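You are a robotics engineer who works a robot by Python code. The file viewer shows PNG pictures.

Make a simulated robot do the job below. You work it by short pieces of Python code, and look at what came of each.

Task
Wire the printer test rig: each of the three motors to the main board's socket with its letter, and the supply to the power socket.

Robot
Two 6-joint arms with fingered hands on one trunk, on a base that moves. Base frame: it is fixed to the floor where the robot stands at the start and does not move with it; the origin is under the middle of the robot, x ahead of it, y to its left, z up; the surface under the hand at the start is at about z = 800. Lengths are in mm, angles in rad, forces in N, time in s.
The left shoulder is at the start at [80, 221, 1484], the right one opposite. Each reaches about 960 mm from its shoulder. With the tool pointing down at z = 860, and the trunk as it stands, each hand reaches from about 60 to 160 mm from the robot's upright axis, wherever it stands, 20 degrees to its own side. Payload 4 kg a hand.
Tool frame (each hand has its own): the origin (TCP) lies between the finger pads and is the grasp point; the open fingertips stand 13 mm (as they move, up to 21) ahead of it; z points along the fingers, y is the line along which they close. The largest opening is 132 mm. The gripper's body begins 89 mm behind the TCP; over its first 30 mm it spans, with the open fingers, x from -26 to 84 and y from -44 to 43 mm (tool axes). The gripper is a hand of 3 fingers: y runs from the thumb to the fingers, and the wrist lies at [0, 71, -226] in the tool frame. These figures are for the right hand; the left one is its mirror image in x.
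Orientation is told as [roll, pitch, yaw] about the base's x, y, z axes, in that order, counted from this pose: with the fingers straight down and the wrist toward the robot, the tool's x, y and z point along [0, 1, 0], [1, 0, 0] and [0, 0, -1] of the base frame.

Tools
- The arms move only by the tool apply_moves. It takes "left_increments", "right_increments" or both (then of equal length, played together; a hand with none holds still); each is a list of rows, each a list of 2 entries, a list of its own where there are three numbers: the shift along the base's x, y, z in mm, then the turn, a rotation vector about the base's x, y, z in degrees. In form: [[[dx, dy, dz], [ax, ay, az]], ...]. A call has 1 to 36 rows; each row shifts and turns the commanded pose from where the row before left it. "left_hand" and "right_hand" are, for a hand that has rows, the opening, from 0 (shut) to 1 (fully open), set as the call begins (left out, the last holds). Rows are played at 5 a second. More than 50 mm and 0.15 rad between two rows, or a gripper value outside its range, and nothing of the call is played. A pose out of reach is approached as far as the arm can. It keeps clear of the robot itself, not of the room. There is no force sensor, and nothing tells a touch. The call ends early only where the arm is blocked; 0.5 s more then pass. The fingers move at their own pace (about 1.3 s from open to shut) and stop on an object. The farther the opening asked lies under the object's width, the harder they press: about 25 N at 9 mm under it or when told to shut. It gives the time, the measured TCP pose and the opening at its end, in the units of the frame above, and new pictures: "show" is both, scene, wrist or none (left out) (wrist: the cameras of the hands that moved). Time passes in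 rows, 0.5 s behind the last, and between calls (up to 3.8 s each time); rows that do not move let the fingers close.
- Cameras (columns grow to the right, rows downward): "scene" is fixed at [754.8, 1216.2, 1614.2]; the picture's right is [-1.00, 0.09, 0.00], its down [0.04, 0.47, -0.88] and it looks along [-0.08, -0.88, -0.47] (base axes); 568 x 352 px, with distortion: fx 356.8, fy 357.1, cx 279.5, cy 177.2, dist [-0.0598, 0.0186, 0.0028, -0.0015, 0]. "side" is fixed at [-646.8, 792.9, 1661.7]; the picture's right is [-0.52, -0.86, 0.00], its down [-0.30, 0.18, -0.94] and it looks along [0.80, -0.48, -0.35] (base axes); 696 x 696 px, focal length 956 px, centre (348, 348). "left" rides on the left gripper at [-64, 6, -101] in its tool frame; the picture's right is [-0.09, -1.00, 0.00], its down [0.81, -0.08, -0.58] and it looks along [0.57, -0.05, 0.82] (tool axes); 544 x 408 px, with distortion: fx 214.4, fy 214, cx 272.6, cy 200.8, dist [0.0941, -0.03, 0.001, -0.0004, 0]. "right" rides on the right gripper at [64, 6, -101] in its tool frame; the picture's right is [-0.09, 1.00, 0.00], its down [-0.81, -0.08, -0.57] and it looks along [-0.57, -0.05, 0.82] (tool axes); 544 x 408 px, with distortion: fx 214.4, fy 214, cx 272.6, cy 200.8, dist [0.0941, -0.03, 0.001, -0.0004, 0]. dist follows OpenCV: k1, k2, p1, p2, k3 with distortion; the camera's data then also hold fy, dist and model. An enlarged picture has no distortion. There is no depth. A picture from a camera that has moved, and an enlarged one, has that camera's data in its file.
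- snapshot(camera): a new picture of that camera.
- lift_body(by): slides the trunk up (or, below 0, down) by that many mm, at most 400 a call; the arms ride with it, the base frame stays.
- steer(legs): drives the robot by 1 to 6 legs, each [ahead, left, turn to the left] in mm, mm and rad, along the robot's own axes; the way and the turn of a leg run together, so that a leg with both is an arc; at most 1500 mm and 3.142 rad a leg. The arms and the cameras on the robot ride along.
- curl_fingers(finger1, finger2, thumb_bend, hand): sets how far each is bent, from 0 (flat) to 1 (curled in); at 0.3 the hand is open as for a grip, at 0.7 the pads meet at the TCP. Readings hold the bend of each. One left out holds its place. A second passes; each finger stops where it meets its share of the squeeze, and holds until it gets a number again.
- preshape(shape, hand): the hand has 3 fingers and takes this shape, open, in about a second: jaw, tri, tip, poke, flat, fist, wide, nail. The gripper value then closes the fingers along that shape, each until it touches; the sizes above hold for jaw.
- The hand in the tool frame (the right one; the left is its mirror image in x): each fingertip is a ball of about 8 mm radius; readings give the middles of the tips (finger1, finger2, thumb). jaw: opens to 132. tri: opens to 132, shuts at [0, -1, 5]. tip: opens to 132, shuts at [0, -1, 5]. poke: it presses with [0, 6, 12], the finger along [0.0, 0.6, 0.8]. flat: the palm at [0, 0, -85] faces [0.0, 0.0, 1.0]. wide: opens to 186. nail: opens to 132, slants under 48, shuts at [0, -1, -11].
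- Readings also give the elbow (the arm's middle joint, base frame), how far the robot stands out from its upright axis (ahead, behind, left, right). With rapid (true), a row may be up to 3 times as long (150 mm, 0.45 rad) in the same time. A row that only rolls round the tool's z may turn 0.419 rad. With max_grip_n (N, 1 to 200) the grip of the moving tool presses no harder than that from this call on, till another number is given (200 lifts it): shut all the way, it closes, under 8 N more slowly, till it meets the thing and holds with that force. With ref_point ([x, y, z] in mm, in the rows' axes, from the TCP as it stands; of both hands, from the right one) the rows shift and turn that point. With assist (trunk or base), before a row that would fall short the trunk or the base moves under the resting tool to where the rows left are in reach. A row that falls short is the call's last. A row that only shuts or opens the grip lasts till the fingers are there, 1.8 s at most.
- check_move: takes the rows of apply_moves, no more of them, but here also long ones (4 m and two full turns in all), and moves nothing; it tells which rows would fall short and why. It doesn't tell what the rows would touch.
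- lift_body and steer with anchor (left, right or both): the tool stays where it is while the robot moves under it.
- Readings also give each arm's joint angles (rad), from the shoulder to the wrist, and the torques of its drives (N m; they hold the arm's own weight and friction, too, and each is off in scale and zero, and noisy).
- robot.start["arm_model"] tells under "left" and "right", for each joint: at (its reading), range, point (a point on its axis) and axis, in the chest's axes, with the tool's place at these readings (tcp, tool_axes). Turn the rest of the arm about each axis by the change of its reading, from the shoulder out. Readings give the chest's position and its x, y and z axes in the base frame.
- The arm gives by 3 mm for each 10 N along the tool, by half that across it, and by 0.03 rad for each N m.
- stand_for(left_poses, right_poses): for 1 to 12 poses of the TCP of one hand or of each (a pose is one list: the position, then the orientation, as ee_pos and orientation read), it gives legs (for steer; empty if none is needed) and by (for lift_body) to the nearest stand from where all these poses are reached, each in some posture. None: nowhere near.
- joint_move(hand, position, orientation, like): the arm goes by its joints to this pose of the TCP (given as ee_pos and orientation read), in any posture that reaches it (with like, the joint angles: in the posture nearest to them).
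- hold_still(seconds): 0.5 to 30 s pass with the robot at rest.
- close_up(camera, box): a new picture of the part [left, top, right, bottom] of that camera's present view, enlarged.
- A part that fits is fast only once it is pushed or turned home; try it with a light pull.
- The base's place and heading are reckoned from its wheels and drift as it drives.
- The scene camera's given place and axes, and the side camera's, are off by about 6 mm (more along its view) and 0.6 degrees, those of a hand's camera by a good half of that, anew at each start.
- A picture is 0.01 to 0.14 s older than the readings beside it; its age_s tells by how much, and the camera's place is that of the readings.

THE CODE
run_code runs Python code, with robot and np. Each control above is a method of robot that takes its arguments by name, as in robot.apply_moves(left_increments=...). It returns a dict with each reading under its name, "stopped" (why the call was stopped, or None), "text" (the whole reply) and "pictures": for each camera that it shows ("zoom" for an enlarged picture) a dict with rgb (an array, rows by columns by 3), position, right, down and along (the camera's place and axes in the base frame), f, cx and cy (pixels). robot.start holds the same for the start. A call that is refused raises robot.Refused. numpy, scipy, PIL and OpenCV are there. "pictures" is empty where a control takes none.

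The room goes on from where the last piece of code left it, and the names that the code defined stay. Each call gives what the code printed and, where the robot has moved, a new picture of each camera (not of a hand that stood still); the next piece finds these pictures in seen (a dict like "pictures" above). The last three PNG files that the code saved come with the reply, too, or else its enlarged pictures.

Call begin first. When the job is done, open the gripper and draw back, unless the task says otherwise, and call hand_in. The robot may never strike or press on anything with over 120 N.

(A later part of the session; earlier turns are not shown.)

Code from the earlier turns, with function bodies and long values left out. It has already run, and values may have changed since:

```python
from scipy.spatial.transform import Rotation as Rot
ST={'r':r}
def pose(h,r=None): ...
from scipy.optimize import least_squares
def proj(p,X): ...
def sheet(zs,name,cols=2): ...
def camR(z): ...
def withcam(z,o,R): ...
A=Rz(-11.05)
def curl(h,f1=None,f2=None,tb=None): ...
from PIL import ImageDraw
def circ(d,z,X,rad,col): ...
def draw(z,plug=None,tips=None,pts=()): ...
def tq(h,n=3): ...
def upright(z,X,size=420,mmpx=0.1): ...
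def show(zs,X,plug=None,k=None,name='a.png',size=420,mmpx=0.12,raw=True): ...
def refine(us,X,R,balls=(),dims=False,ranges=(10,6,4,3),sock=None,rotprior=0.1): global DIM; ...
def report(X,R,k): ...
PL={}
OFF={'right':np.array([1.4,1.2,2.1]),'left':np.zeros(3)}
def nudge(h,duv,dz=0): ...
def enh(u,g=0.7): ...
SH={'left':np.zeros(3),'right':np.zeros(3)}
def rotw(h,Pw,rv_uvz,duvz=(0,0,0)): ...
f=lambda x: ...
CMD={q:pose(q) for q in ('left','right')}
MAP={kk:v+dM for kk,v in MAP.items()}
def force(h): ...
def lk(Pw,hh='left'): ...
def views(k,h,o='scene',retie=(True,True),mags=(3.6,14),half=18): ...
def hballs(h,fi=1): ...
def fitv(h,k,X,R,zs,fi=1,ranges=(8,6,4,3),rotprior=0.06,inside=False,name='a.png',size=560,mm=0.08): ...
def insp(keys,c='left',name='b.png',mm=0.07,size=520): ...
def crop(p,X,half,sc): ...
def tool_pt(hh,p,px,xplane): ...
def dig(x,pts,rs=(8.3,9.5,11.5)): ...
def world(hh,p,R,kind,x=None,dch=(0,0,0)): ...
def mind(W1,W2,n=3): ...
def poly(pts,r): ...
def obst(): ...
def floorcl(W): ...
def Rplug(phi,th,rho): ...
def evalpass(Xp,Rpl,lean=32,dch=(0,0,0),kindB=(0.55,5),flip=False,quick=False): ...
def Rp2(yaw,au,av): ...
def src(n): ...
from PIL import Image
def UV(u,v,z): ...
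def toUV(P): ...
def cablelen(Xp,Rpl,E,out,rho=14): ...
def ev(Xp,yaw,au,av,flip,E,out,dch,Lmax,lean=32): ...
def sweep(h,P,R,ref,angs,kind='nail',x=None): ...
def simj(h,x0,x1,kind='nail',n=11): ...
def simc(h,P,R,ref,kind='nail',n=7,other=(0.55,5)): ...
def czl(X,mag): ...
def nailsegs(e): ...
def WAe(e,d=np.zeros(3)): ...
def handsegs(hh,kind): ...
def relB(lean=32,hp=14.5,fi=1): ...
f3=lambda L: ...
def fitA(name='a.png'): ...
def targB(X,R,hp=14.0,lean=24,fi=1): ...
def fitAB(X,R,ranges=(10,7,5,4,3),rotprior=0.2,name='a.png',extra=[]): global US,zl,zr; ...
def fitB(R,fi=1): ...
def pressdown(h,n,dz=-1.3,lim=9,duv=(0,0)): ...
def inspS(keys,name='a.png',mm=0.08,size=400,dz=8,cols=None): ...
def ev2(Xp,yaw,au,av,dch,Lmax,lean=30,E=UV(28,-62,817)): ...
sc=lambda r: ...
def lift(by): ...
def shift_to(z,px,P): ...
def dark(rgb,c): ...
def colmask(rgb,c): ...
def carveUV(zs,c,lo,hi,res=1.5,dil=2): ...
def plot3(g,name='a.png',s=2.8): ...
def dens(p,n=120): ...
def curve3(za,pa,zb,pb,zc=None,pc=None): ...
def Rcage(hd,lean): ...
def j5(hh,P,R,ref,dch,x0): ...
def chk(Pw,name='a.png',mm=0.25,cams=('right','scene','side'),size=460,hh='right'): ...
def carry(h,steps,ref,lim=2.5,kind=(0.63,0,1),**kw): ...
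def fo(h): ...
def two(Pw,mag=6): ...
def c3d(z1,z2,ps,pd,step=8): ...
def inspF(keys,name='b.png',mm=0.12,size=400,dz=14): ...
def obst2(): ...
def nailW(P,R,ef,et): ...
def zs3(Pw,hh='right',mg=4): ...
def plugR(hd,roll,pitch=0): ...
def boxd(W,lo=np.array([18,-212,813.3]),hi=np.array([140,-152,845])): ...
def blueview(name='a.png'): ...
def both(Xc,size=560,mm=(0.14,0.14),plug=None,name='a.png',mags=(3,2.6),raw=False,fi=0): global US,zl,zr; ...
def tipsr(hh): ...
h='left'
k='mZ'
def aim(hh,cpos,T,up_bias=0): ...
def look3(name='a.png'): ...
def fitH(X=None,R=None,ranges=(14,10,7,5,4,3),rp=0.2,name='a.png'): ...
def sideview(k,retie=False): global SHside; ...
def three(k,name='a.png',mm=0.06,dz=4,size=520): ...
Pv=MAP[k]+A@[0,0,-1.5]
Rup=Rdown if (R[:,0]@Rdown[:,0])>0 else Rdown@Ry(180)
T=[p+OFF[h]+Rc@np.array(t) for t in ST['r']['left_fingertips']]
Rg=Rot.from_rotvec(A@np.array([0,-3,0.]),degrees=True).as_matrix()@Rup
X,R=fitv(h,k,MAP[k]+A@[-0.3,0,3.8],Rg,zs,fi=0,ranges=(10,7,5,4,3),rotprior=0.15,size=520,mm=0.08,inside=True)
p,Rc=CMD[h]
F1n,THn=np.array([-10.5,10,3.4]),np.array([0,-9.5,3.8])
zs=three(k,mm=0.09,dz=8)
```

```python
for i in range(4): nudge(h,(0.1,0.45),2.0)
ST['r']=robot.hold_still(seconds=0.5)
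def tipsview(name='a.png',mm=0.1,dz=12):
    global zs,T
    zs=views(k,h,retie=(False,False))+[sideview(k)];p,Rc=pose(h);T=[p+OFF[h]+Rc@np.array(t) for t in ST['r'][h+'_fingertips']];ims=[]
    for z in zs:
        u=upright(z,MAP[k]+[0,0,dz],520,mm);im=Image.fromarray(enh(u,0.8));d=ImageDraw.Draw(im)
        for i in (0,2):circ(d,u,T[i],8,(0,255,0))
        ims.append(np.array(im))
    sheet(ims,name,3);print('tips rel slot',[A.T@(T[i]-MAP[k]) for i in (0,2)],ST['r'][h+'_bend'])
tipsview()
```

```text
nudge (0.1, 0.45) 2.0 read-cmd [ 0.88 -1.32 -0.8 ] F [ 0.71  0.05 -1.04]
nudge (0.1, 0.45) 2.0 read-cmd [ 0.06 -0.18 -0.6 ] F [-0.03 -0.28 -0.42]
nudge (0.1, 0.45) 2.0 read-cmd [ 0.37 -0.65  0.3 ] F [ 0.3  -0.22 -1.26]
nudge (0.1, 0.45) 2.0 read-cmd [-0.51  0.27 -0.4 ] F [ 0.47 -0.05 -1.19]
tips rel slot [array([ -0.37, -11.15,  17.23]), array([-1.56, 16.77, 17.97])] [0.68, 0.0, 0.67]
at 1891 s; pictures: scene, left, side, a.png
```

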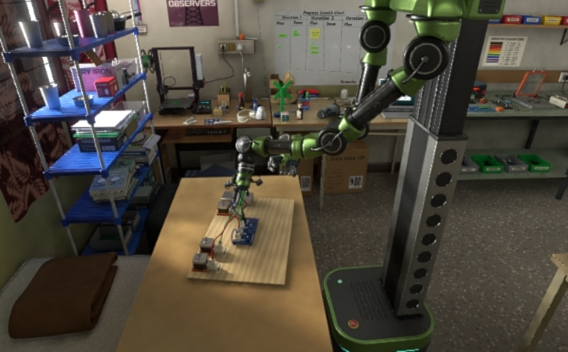

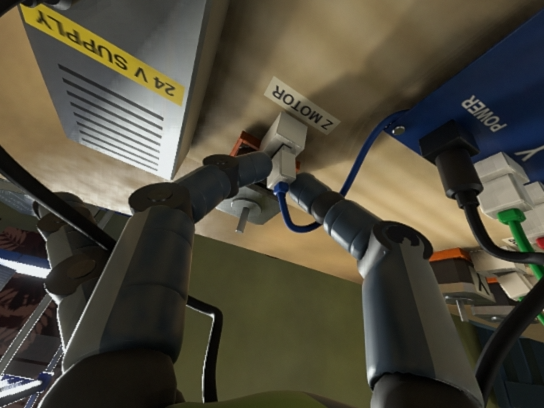

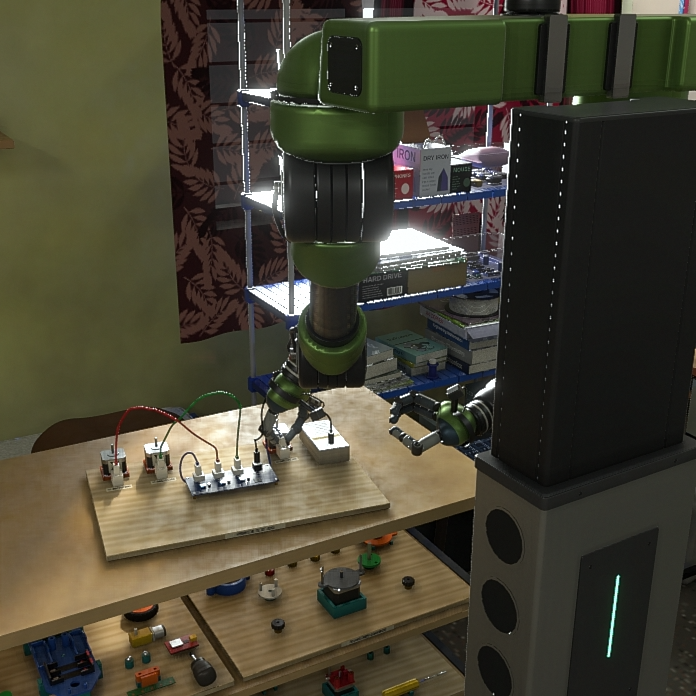

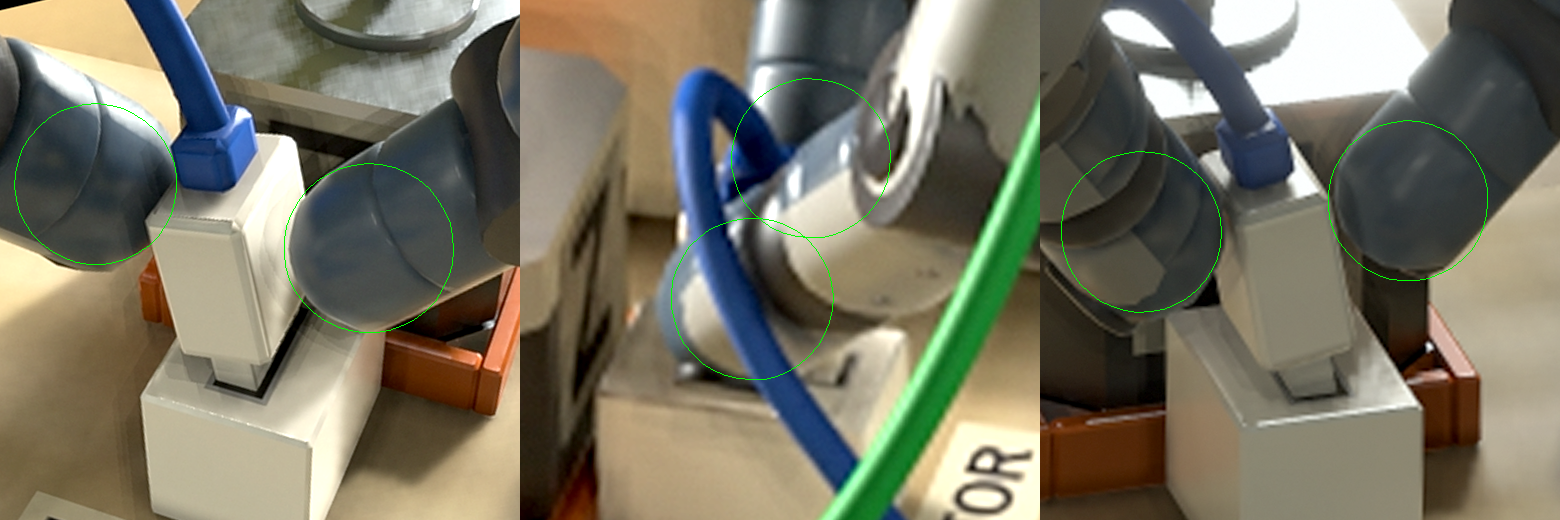

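```python
rotw(h,MAP[k]+[0,0,18],(0,0,3),(0,0,-0.4))
curl('left',None,None,0.682);tipsview('b.png')
curl('left',None,None,0.692);tipsview()
```

```text
rot (0, 0, 3) read-cmd [-0.52  0.46 -0.2 ] F [-0.07 -0.26  0.61] [[-11.5, 10.8, 5.2], [11.1, 102.9, -13.7], [0.1, -15.3, 3.3]]
left tips [[-12.3, 10.2, 6.1], [11.1, 102.9, -13.7], [0.1, -15.1, 1.2]] [0.69, 0.0, 0.65]
tips rel slot [array([ -0.11, -11.07,  16.02]), array([-3.16, 16.84, 21.47])] [0.69, 0.0, 0.65]
left tips [[-12.3, 12.5, 6.0], [11.1, 102.9, -13.7], [-0.4, -13.3, 4.4]] [0.67, 0.0, 0.67]
tips rel slot [array([  1.5 , -13.79,  16.33]), array([-0.85, 14.48, 18.52])] [0.67, 0.0, 0.67]
at 1896 s; pictures: scene, side, b.png, a.png
```

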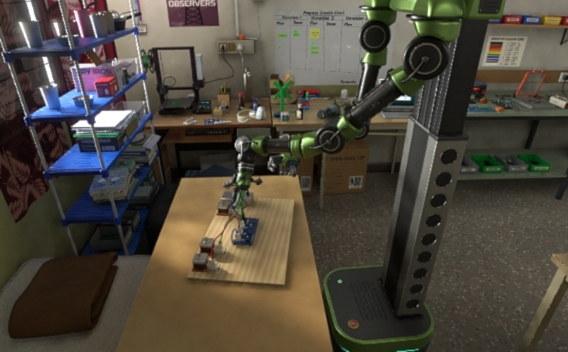

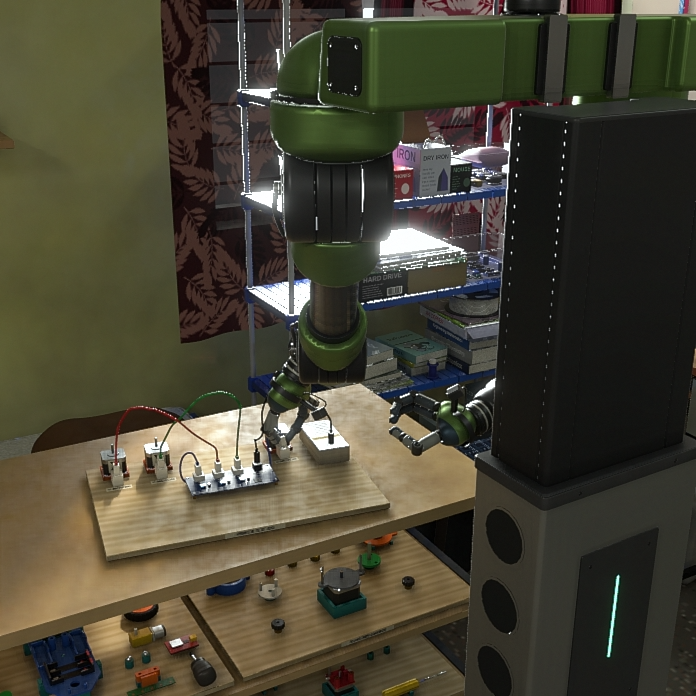

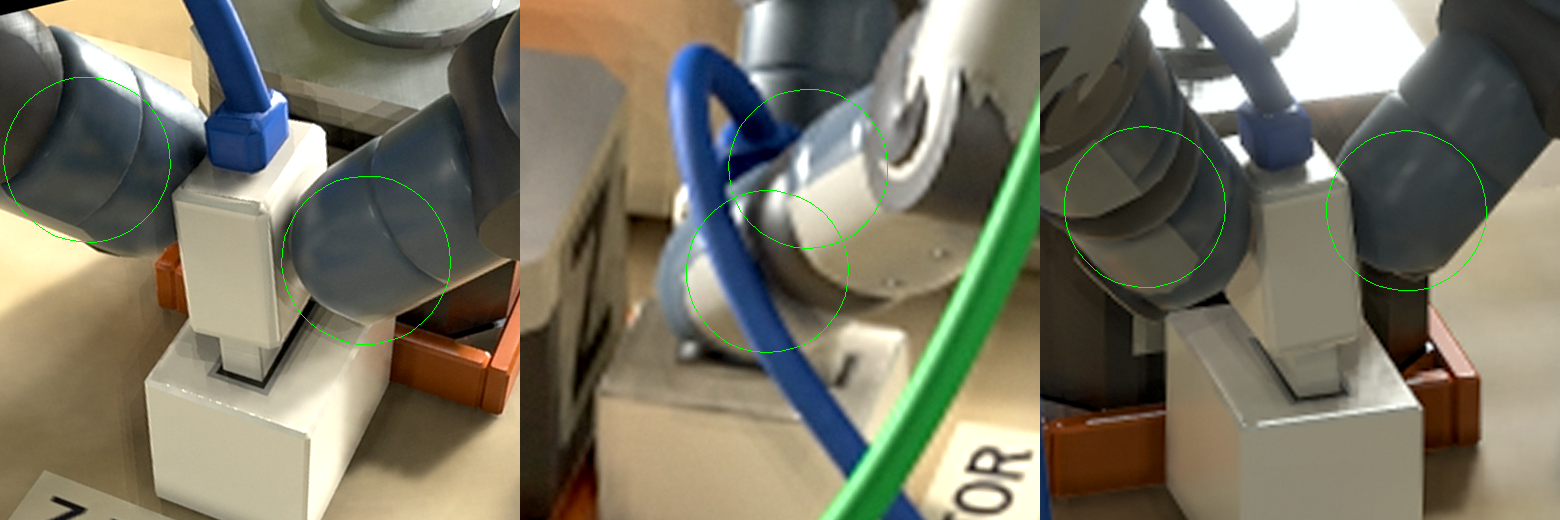

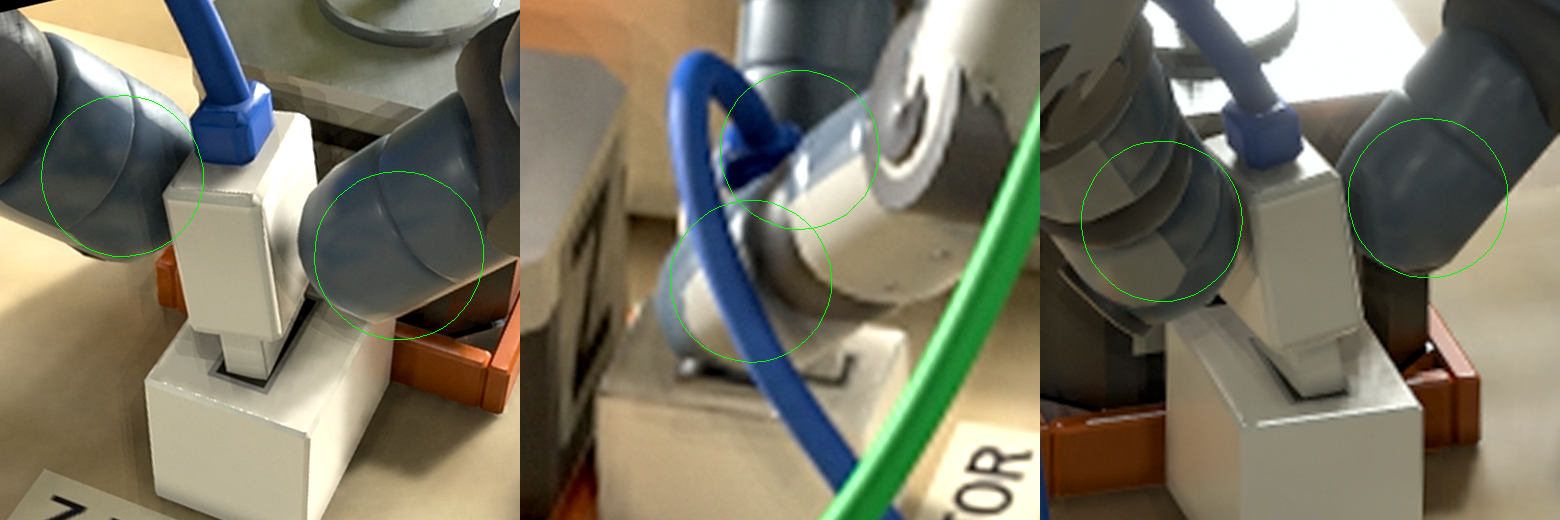

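```python
for i in range(4):
    ST['r']=robot.hold_still(seconds=0.5);print(ST['r']['left_fingertips'],ST['r']['left_bend'])
tipsview()
Rg=Rot.from_rotvec(A@np.array([-6,0,0.]),degrees=True).as_matrix()@Rup
X,R=fitv(h,k,MAP[k]+A@[0,0.3,6.3],Rg,zs,fi=0,ranges=(10,7,5,4,3),rotprior=0.15,size=520,mm=0.08,inside=True,name='b.png')
```

```text
[[-12.3, 12.5, 6.0], [11.1, 102.9, -13.7], [-0.7, -13.6, 6.7]] [0.67, 0.0, 0.7]
[[-12.3, 12.5, 6.0], [11.1, 102.9, -13.7], [-0.7, -13.6, 6.7]] [0.67, 0.0, 0.7]
[[-12.3, 12.5, 6.0], [11.1, 102.9, -13.7], [-0.7, -13.6, 6.7]] [0.67, 0.0, 0.7]
[[-12.3, 12.5, 6.0], [11.1, 102.9, -13.7], [-0.7, -13.6, 6.7]] [0.67, 0.0, 0.7]
tips rel slot [array([  1.5 , -13.79,  16.43]), array([-0.31, 14.72, 16.36])] [0.67, 0.0, 0.7]
edges [127, 48, 112] median res px 0.48 
tip rel slot (u,v,z) [ 1.03 -0.58  0.46] angles about u,v,z [-7.03 -1.86  2.89]
at 1898 s; pictures: scene, side, a.png, b.png
```

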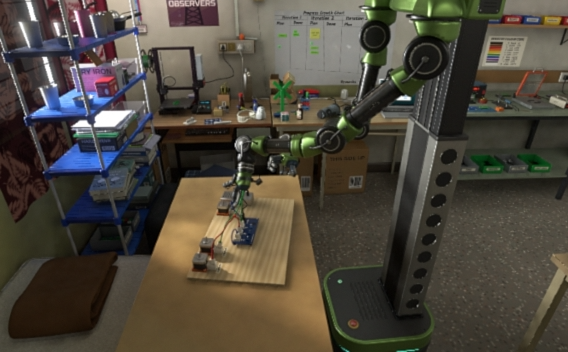

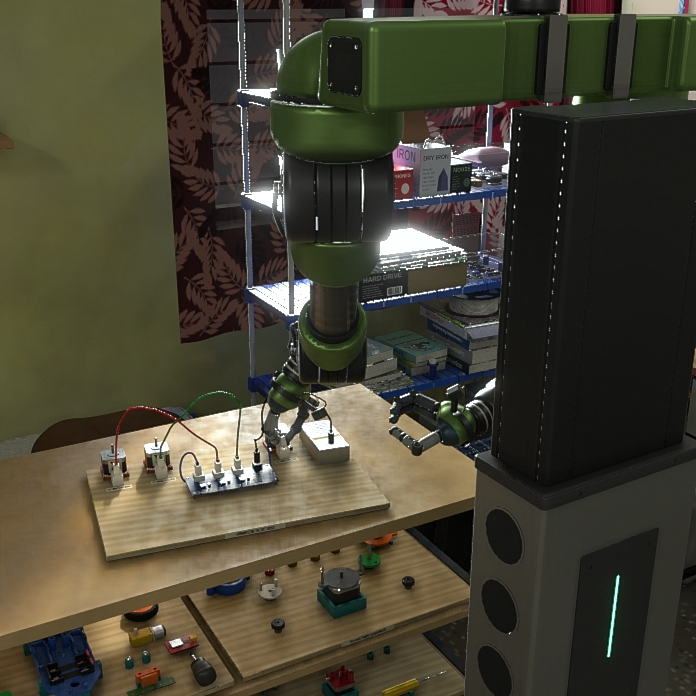

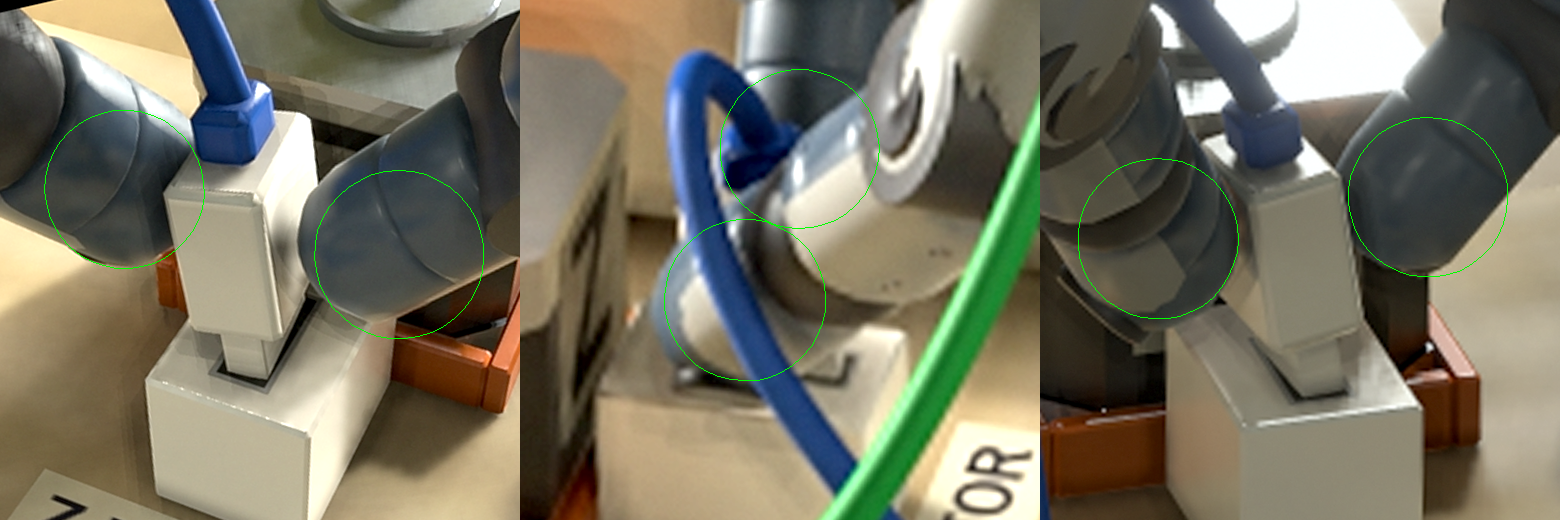

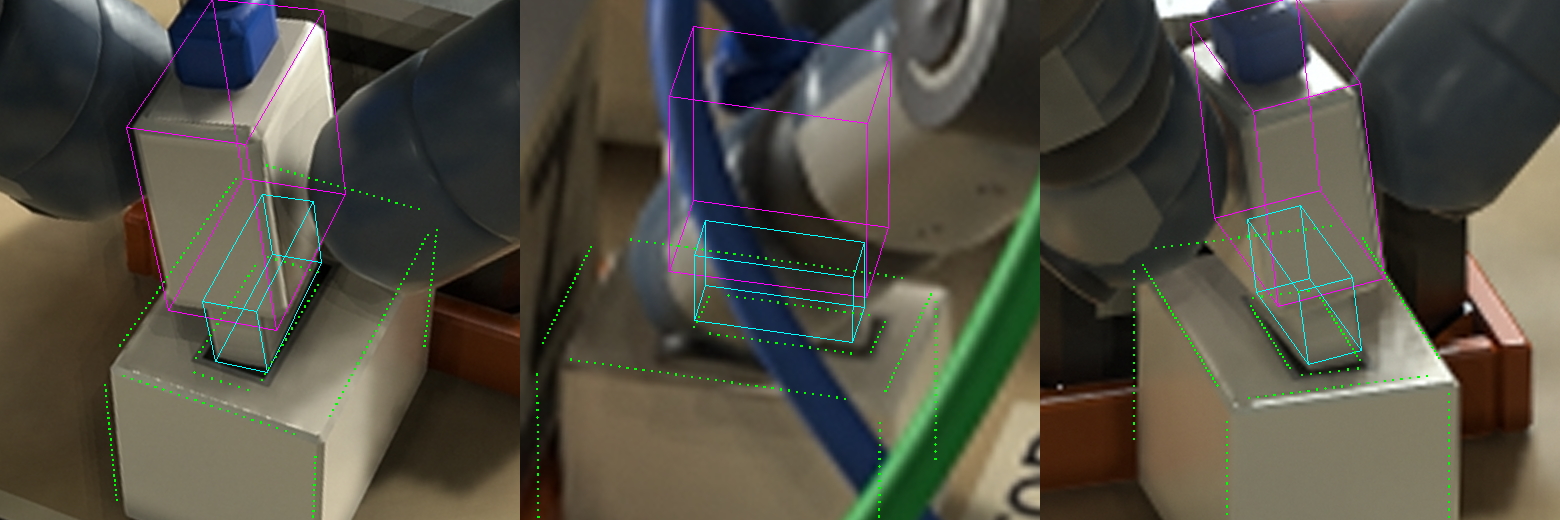

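```python
PL['t0']=tq(h,2)
nudge(h,(-0.3,0),-1.5);nudge(h,(-0.3,0.3),-1.5)
tipsview('b.png')
nudge(h,(0,1.2),-0.3);nudge(h,(0,1.2),0)
tipsview()
```

```text
nudge (-0.3, 0) -1.5 read-cmd [0.52 0.81 0.2 ] F [-0.07  0.24 -0.2 ]
nudge (-0.3, 0.3) -1.5 read-cmd [ 0.01 -1.08 -0.3 ] F [-0.49 -0.27  0.57]
tips rel slot [array([  0.46, -14.2 ,  13.33]), array([-1.35, 14.31, 13.26])] [0.67, 0.0, 0.7]
nudge (0, 1.2) -0.3 read-cmd [ 0.37  0.04 -1.2 ] F [ 0.01 -0.36 -0.46]
nudge (0, 1.2) 0 read-cmd [-0.43 -0.71 -0.3 ] F [-0.17 -0.52  0.3 ]
tips rel slot [array([  0.02, -11.43,  13.03]), array([-1.79, 17.08, 12.96])] [0.67, 0.0, 0.7]
at 1901 s; pictures: scene, left, side, b.png, a.png
```

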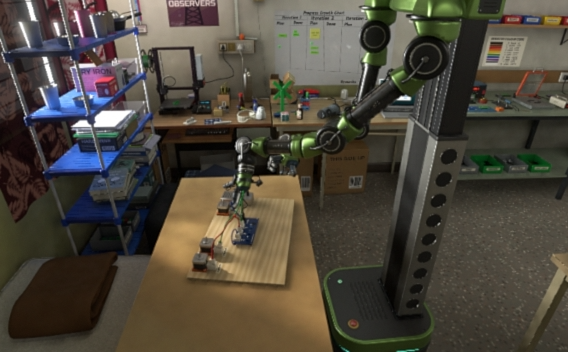

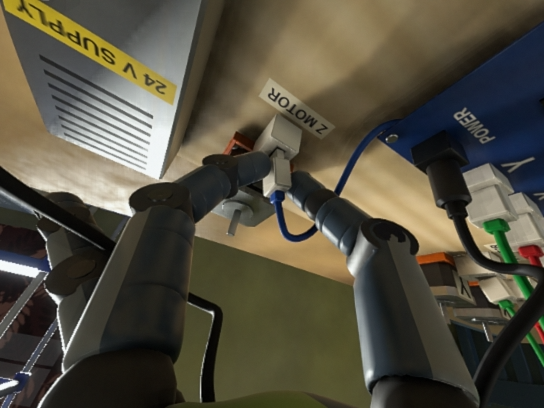

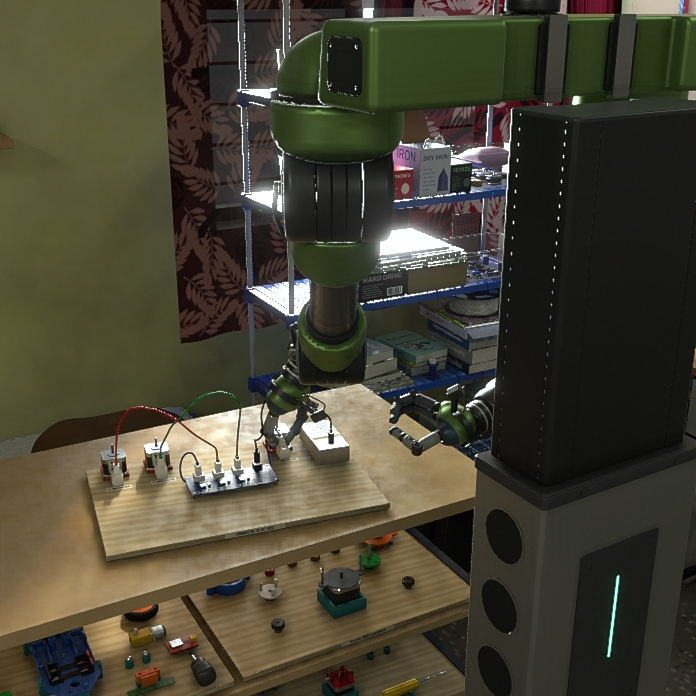

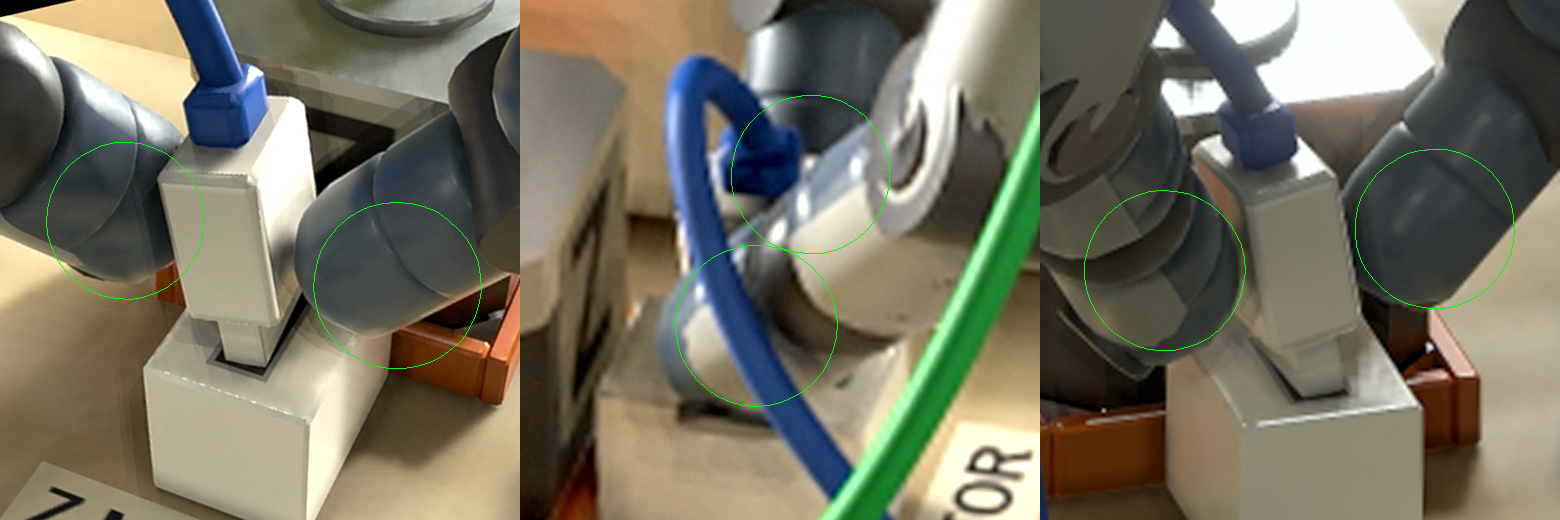

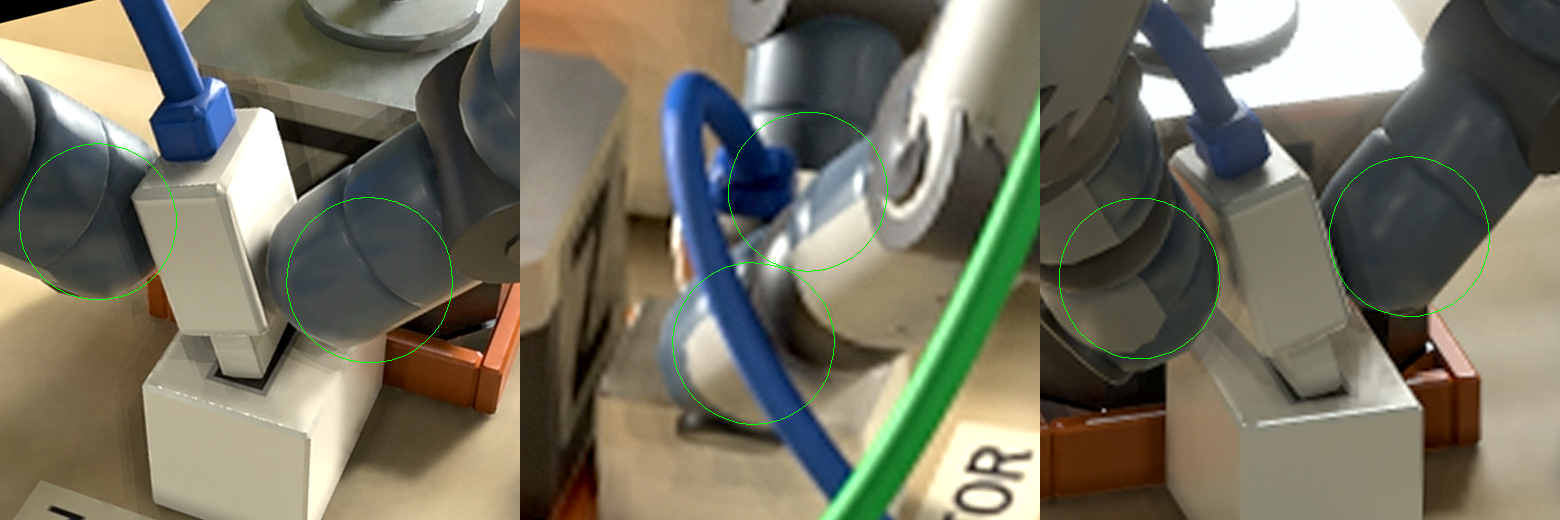

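```python
nudge(h,(0,0.3),2.5);nudge(h,(0,0.3),2.0)
tipsview()
```

```text
nudge (0, 0.3) 2.5 read-cmd [ 1.04 -0.21 -0.6 ] F [ 0.51 -0.41 -0.92]
nudge (0, 0.3) 2.0 read-cmd [-0.19  0.57 -1.2 ] F [ 0.81  0.29 -2.75]
tips rel slot [array([ 0.26, -9.55, 16.63]), array([-1.55, 18.96, 16.56])] [0.67, 0.0, 0.7]
at 1906 s; pictures: scene, left, side, a.png
```

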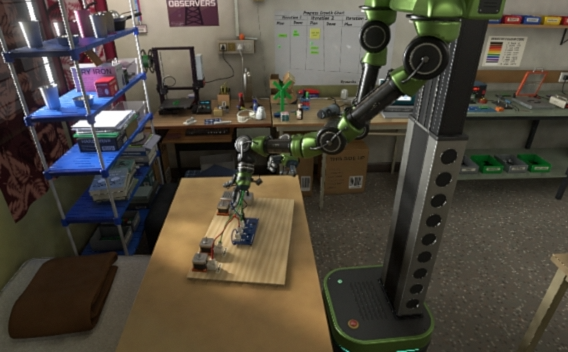

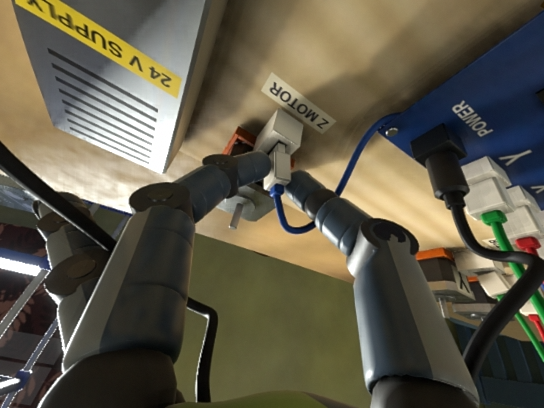

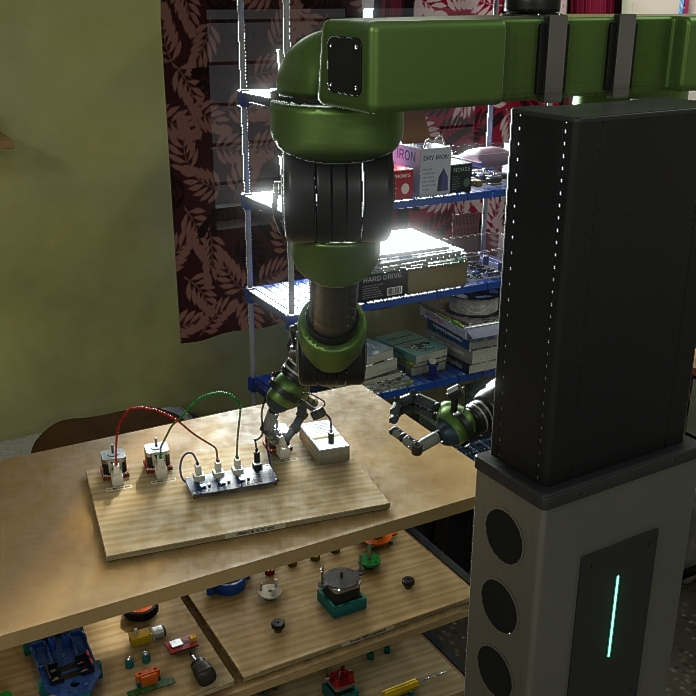

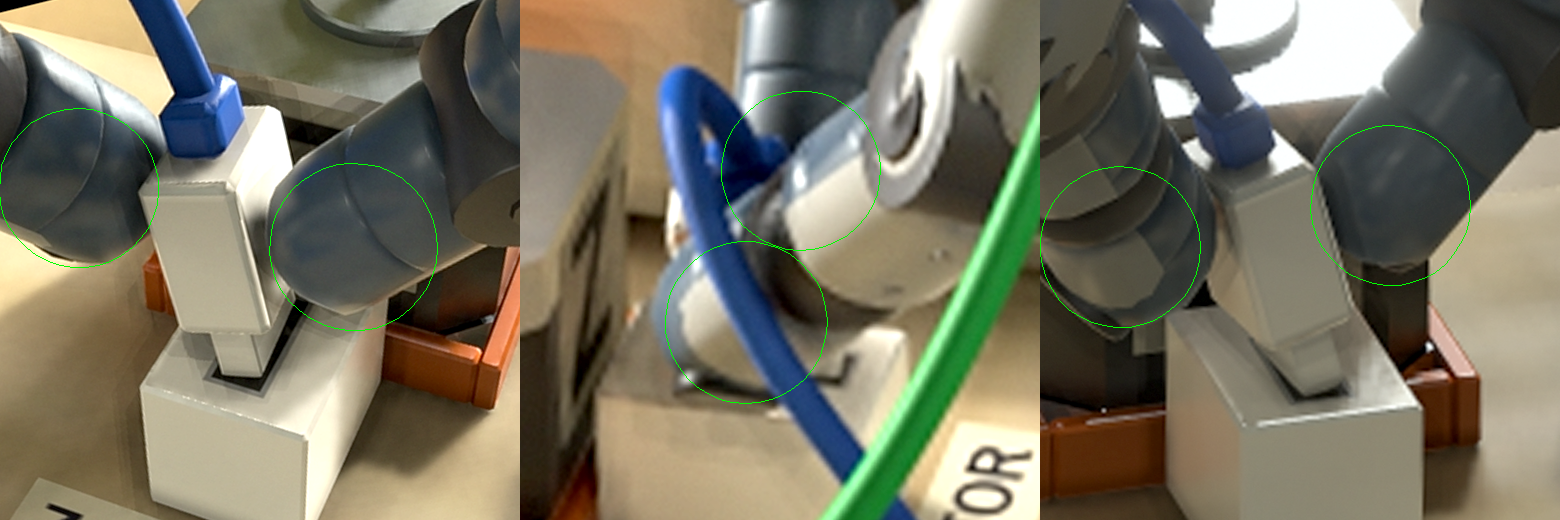

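```python
Pth=T[2]+A@[1,-1,0.7]
for i in range(3): rotw(h,Pth,(-3,0,0),(0.1,0,-0.2))
tipsview()
Rg=Rot.from_rotvec(A@np.array([-13,2,0.]),degrees=True).as_matrix()@Rup
X,R=fitv(h,k,MAP[k]+A@[0.7,1.2,6.6],Rg,zs,fi=0,ranges=(10,7,5,4,3),rotprior=0.15,size=520,mm=0.08,inside=True,name='b.png')
p,Rc=pose(h);print('now',[R.T@(T[i]-X) for i in (0,2)],'nominal',[R.T@(p+OFF[h]+Rc@t-X) for t in (F1n,THn)])
```

```text
rot (-3, 0, 0) read-cmd [ 0.28 -0.7   1.93] F [-0.85 -0.23  0.52] [[-12.3, 12.5, 6.0], [11.1, 102.9, -13.7], [-0.7, -13.6, 6.7]]
rot (-3, 0, 0) read-cmd [1.32 0.26 0.77] F [-0.74  0.08  0.68] [[-12.3, 12.5, 6.0], [11.1, 102.9, -13.7], [-0.7, -13.6, 6.7]]
rot (-3, 0, 0) read-cmd [ 0.96 -0.53  0.69] F [-0.59  0.22  0.86] [[-12.3, 12.5, 6.0], [11.1, 102.9, -13.7], [-0.7, -13.6, 6.7]]
tips rel slot [array([  1.72, -10.25,  22.28]), array([-0.11, 17.9 , 17.79])] [0.67, 0.0, 0.7]
edges [83, 60, 95] median res px 0.47 
tip rel slot (u,v,z) [ 1.08 -0.42  0.04] angles about u,v,z [-11.22   2.75   0.28]
now [array([ -0.43, -13.11, -13.98]), array([ -2.04, -14.11,  14.53])] nominal [array([ -1.22, -15.89, -11.16]), array([ -1.03, -17.53,  10.93])]
at 1917 s; pictures: scene, left, side, a.png, b.png
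```

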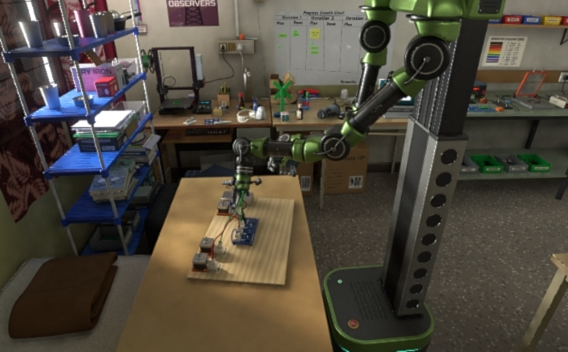

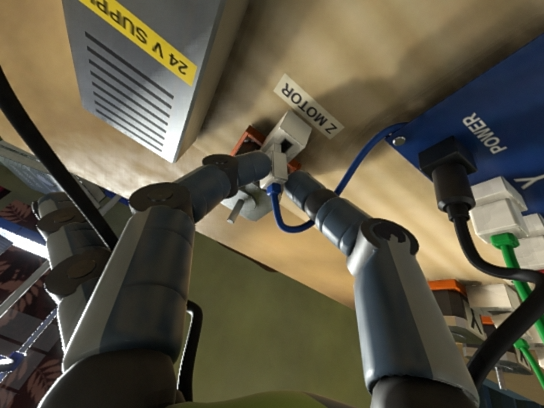

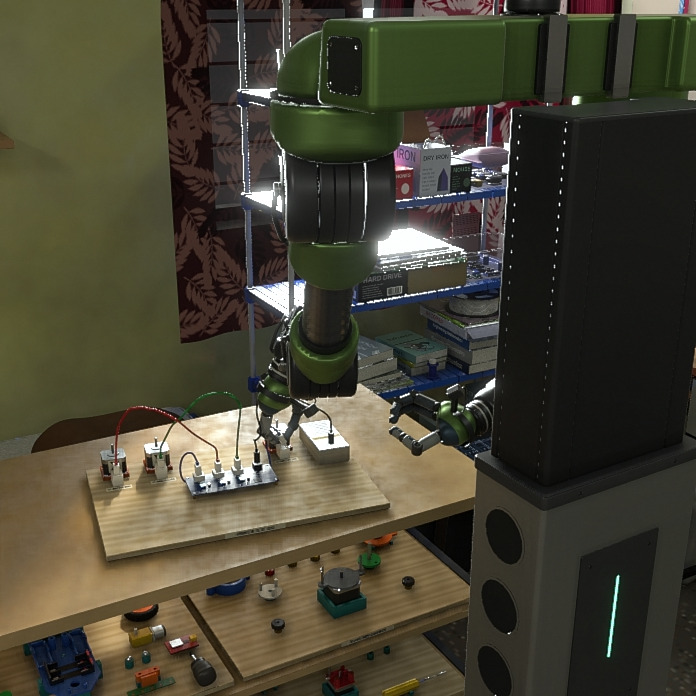

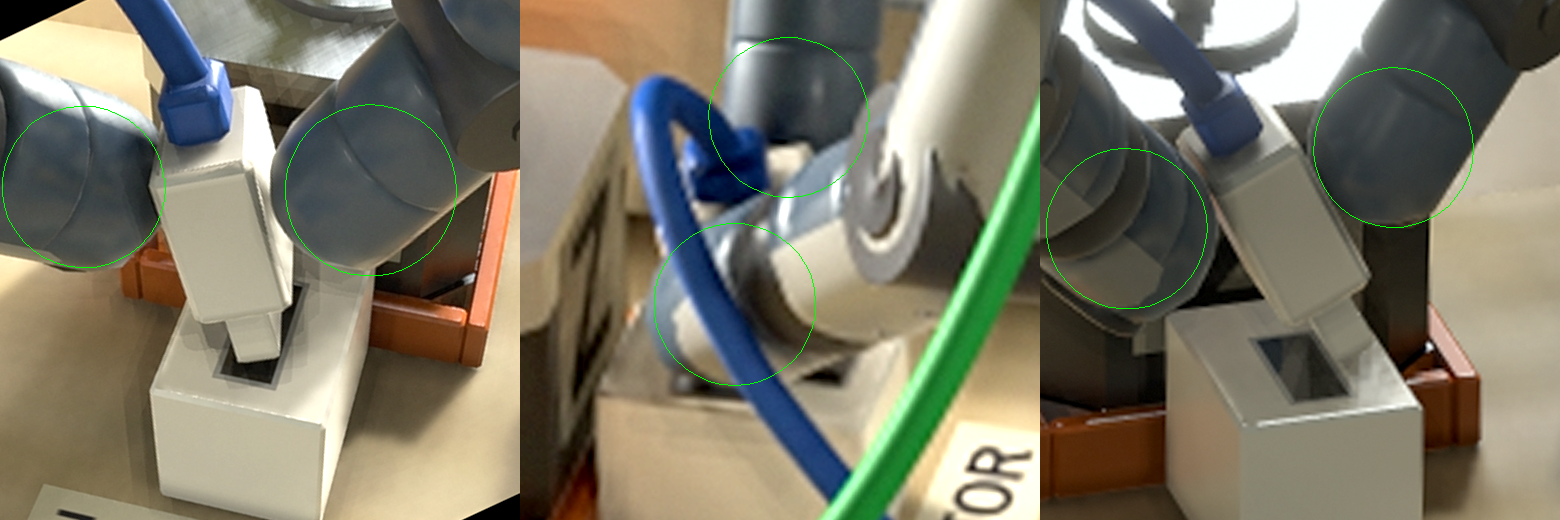

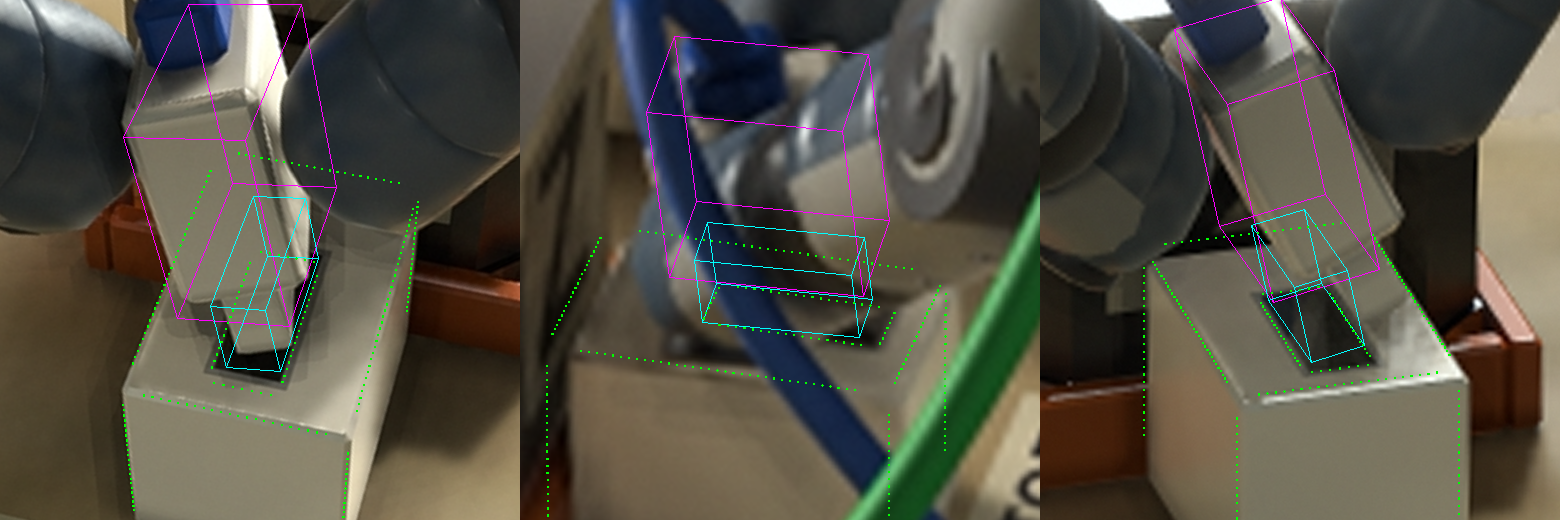

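```python
d=PL['us'][0]['right']*(-0.2)+PL['us'][0]['down']*0.6;SH['left']=SH['left']+d;zs[0]=withcam(zs[0],zs[0]['position']+d,camR(zs[0]))
res=[]
for a in ((-22,14,0),(-22,14,8),(-20,10,-5)):
    Rg=Rot.from_rotvec(A@np.array(a,float),degrees=True).as_matrix()@Rup
    X,R=refine([upright(z,MAP[k]+[0,0,14],500,0.11) for z in (zs[0],zs[2])],MAP[k]+A@[-0.5,-1,9.0],Rg,hballs(h,0),ranges=(18,14,10,7,5,4,3),rotprior=0.25);report(X,R,k);res.append((X,R))
X,R=res[1]
us=show(zs,X+[0,0,5],(X,R),k,size=520,mmpx=0.08,raw=False)
print('now',[R.T@(T[i]-X) for i in (0,2)],'nominal',[R.T@(p+OFF[h]+Rc@t-X) for t in (F1n,THn)])
```

```text
edges [94, 141] median res px 0.49 
tip rel slot (u,v,z) [ 0.04 -3.1   3.61] angles about u,v,z [-22.36   4.62   0.91]
edges [110, 137] median res px 0.57 
tip rel slot (u,v,z) [-0.99 -2.65  4.46] angles about u,v,z [-22.72   4.59   6.46]
edges [90, 141] median res px 0.55 
tip rel slot (u,v,z) [ 0.08 -3.06  3.67] angles about u,v,z [-22.34   4.34   0.93]
now [array([  0.19,  -6.78, -14.08]), array([  1.46, -13.51,  13.65])] nominal [array([ -0.4 , -10.06, -11.81]), array([  1.99, -16.15,   9.35])]
at 1917 s; pictures: a.png
```

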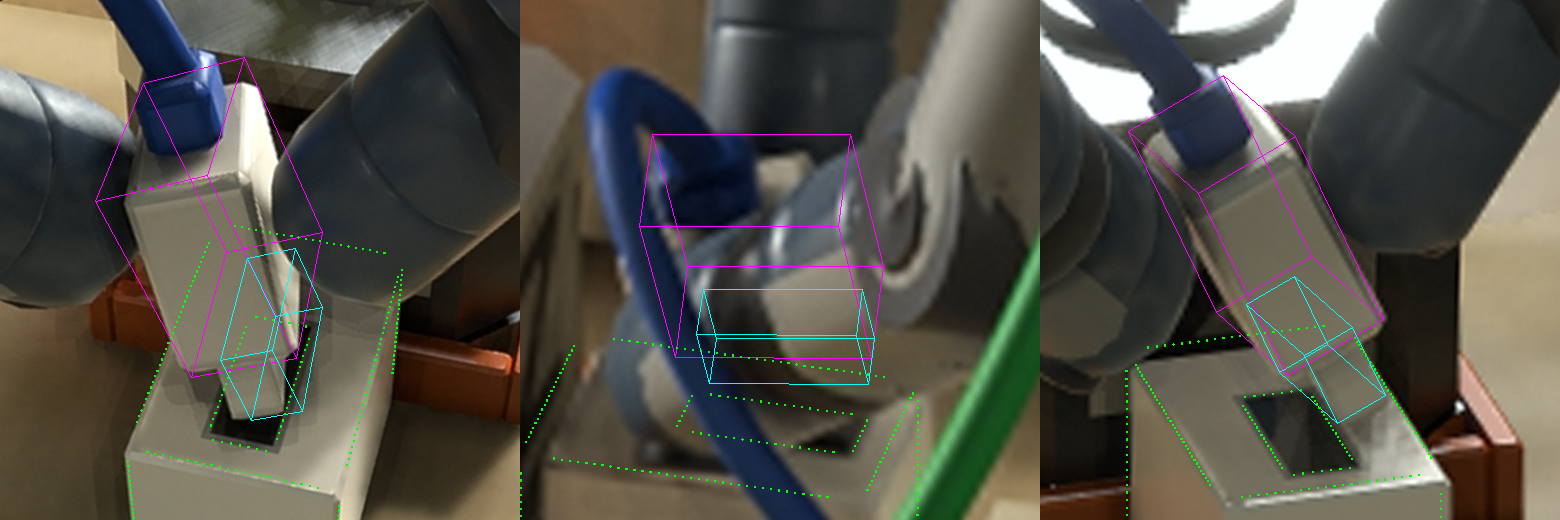

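```python
sx=-np.sign(Rup[:,0]@A[:,0]);sz=np.sign(Rup[:,2]@A[:,1])   # plug x toward -u, plug z toward +v
def pc(near,y,v,w=7.7,t=4.2): return np.array([sx*near*w,y,sz*v*t])
obs=[(0,pc(1,-17.7,1),(127,197)),(0,pc(1,-17.7,-1),(246,176)),(0,pc(1,-0.3,-1),(290,356)),(0,pc(1,-0.3,1),(180,374)),(0,pc(-1,-17.7,-1),(246,84)),(0,pc(1,6.6,1,6.3,2.1),(232,420)),(0,pc(1,6.6,-1,6.3,2.1),(284,416)),
(2,pc(1,-17.7,1),(145,200)),(2,pc(1,-17.7,-1),(243,150)),(2,pc(1,-0.3,-1),(346,322)),(2,pc(1,-0.3,1),(250,372)),(2,pc(-1,-17.7,1),(103,150)),(2,pc(-1,-17.7,-1),(210,103))]
def f(x):
    RR=Rot.from_rotvec(x[3:]).as_matrix()@R;return np.concatenate([proj(us[i],x[:3]+RR@q)[0]-np.array(uv) for i,q,uv in obs])
s=least_squares(f,np.r_[X,0,0,0]);X=s.x[:3];R=Rot.from_rotvec(s.x[3:]).as_matrix()@R;print(np.abs(s.fun).mean());report(X,R,k)
X,R=refine([upright(z,MAP[k]+[0,0,14],500,0.11) for z in (zs[0],zs[2])],X,R,hballs(h,0),ranges=(5,4,3),rotprior=0.1);report(X,R,k)
us2=show(zs,X+[0,0,5],(X,R),k,size=520,mmpx=0.08,raw=False)
print('now',[R.T@(T[i]-X) for i in (0,2)],'nominal',[R.T@(p+OFF[h]+Rc@t-X) for t in (F1n,THn)],sx,sz)
```

```text
8.577052937294546
tip rel slot (u,v,z) [-1.54 -2.02  2.39] angles about u,v,z [-18.68  10.65   5.86]
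edges [111, 120] median res px 0.57 
tip rel slot (u,v,z) [-2.28 -2.02  2.64] angles about u,v,z [-18.76  11.52   6.64]
now [array([ -0.98,  -9.4 , -14.36]), array([  0.46, -14.21,  13.77])] nominal [array([ -1.85, -12.42, -11.83]), array([  0.55, -17.19,   9.67])] -1.0 1.0
at 1917 s; pictures: a.png
```

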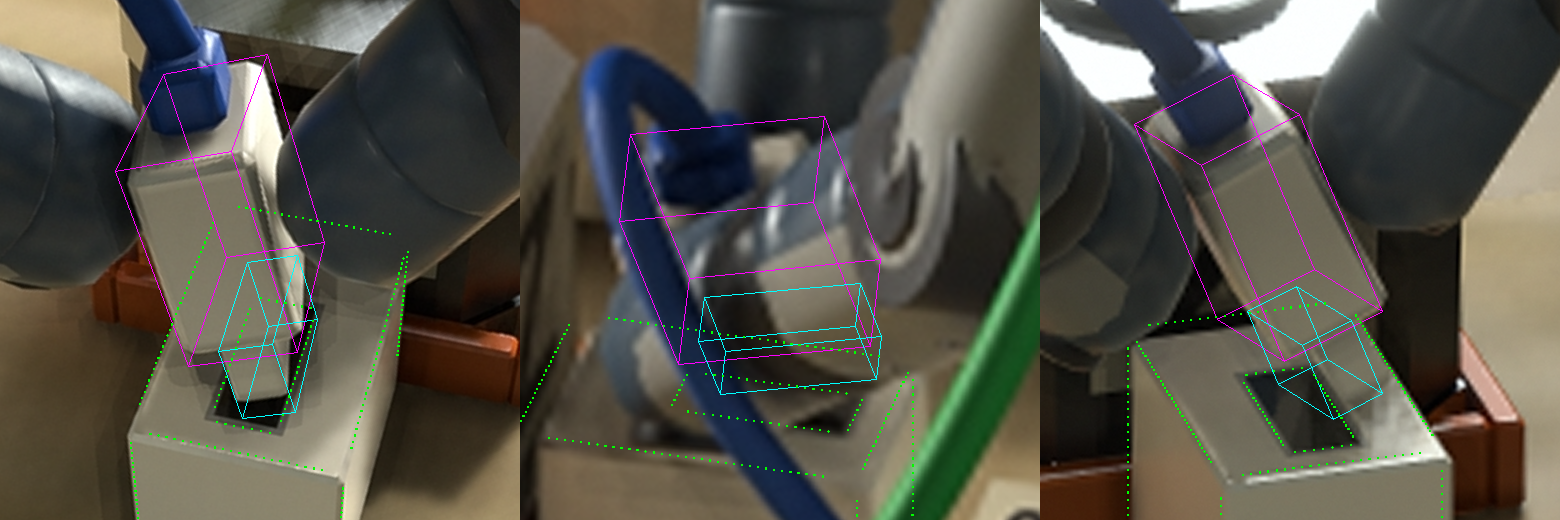

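```python
zs=views(k,h,retie=(False,False))+[sideview(k)]
Xc=MAP[k]+A@[1,1,15]
us=[upright(z,Xc,600,0.07) for z in zs];sheet([enh(u,0.9) for u in us],'a.png',3)
X1_,R1_=refine([upright(zs[0],Xc,500,0.11)],X+A@[2.5,-0.7,0],R,hballs(h,0),ranges=(12,9,7,5,4,3),rotprior=0.25);report(X1_,R1_,k)
X2_,R2_=refine([upright(zs[2],Xc,500,0.11)],X+A@[2.5,-0.7,0],R,hballs(h,0),ranges=(12,9,7,5,4,3),rotprior=0.25);report(X2_,R2_,k)
sheet([draw({**us[0],'rgb':enh(us[0],0.9)},(X1_,R1_)),draw({**us[1],'rgb':enh(us[1],0.9)},(X2_,R2_)),draw({**us[2],'rgb':enh(us[2],0.9)},(X2_,R2_))],'b.png',3)
```

```text
edges [96] median res px 0.38 
tip rel slot (u,v,z) [ 1.76 -2.91  3.46] angles about u,v,z [-18.03   3.5    4.49]
edges [149] median res px 0.5 
tip rel slot (u,v,z) [-33.89   5.92  21.53] angles about u,v,z [-24.73   2.13   3.65]
at 1917 s; pictures: a.png, b.png
```

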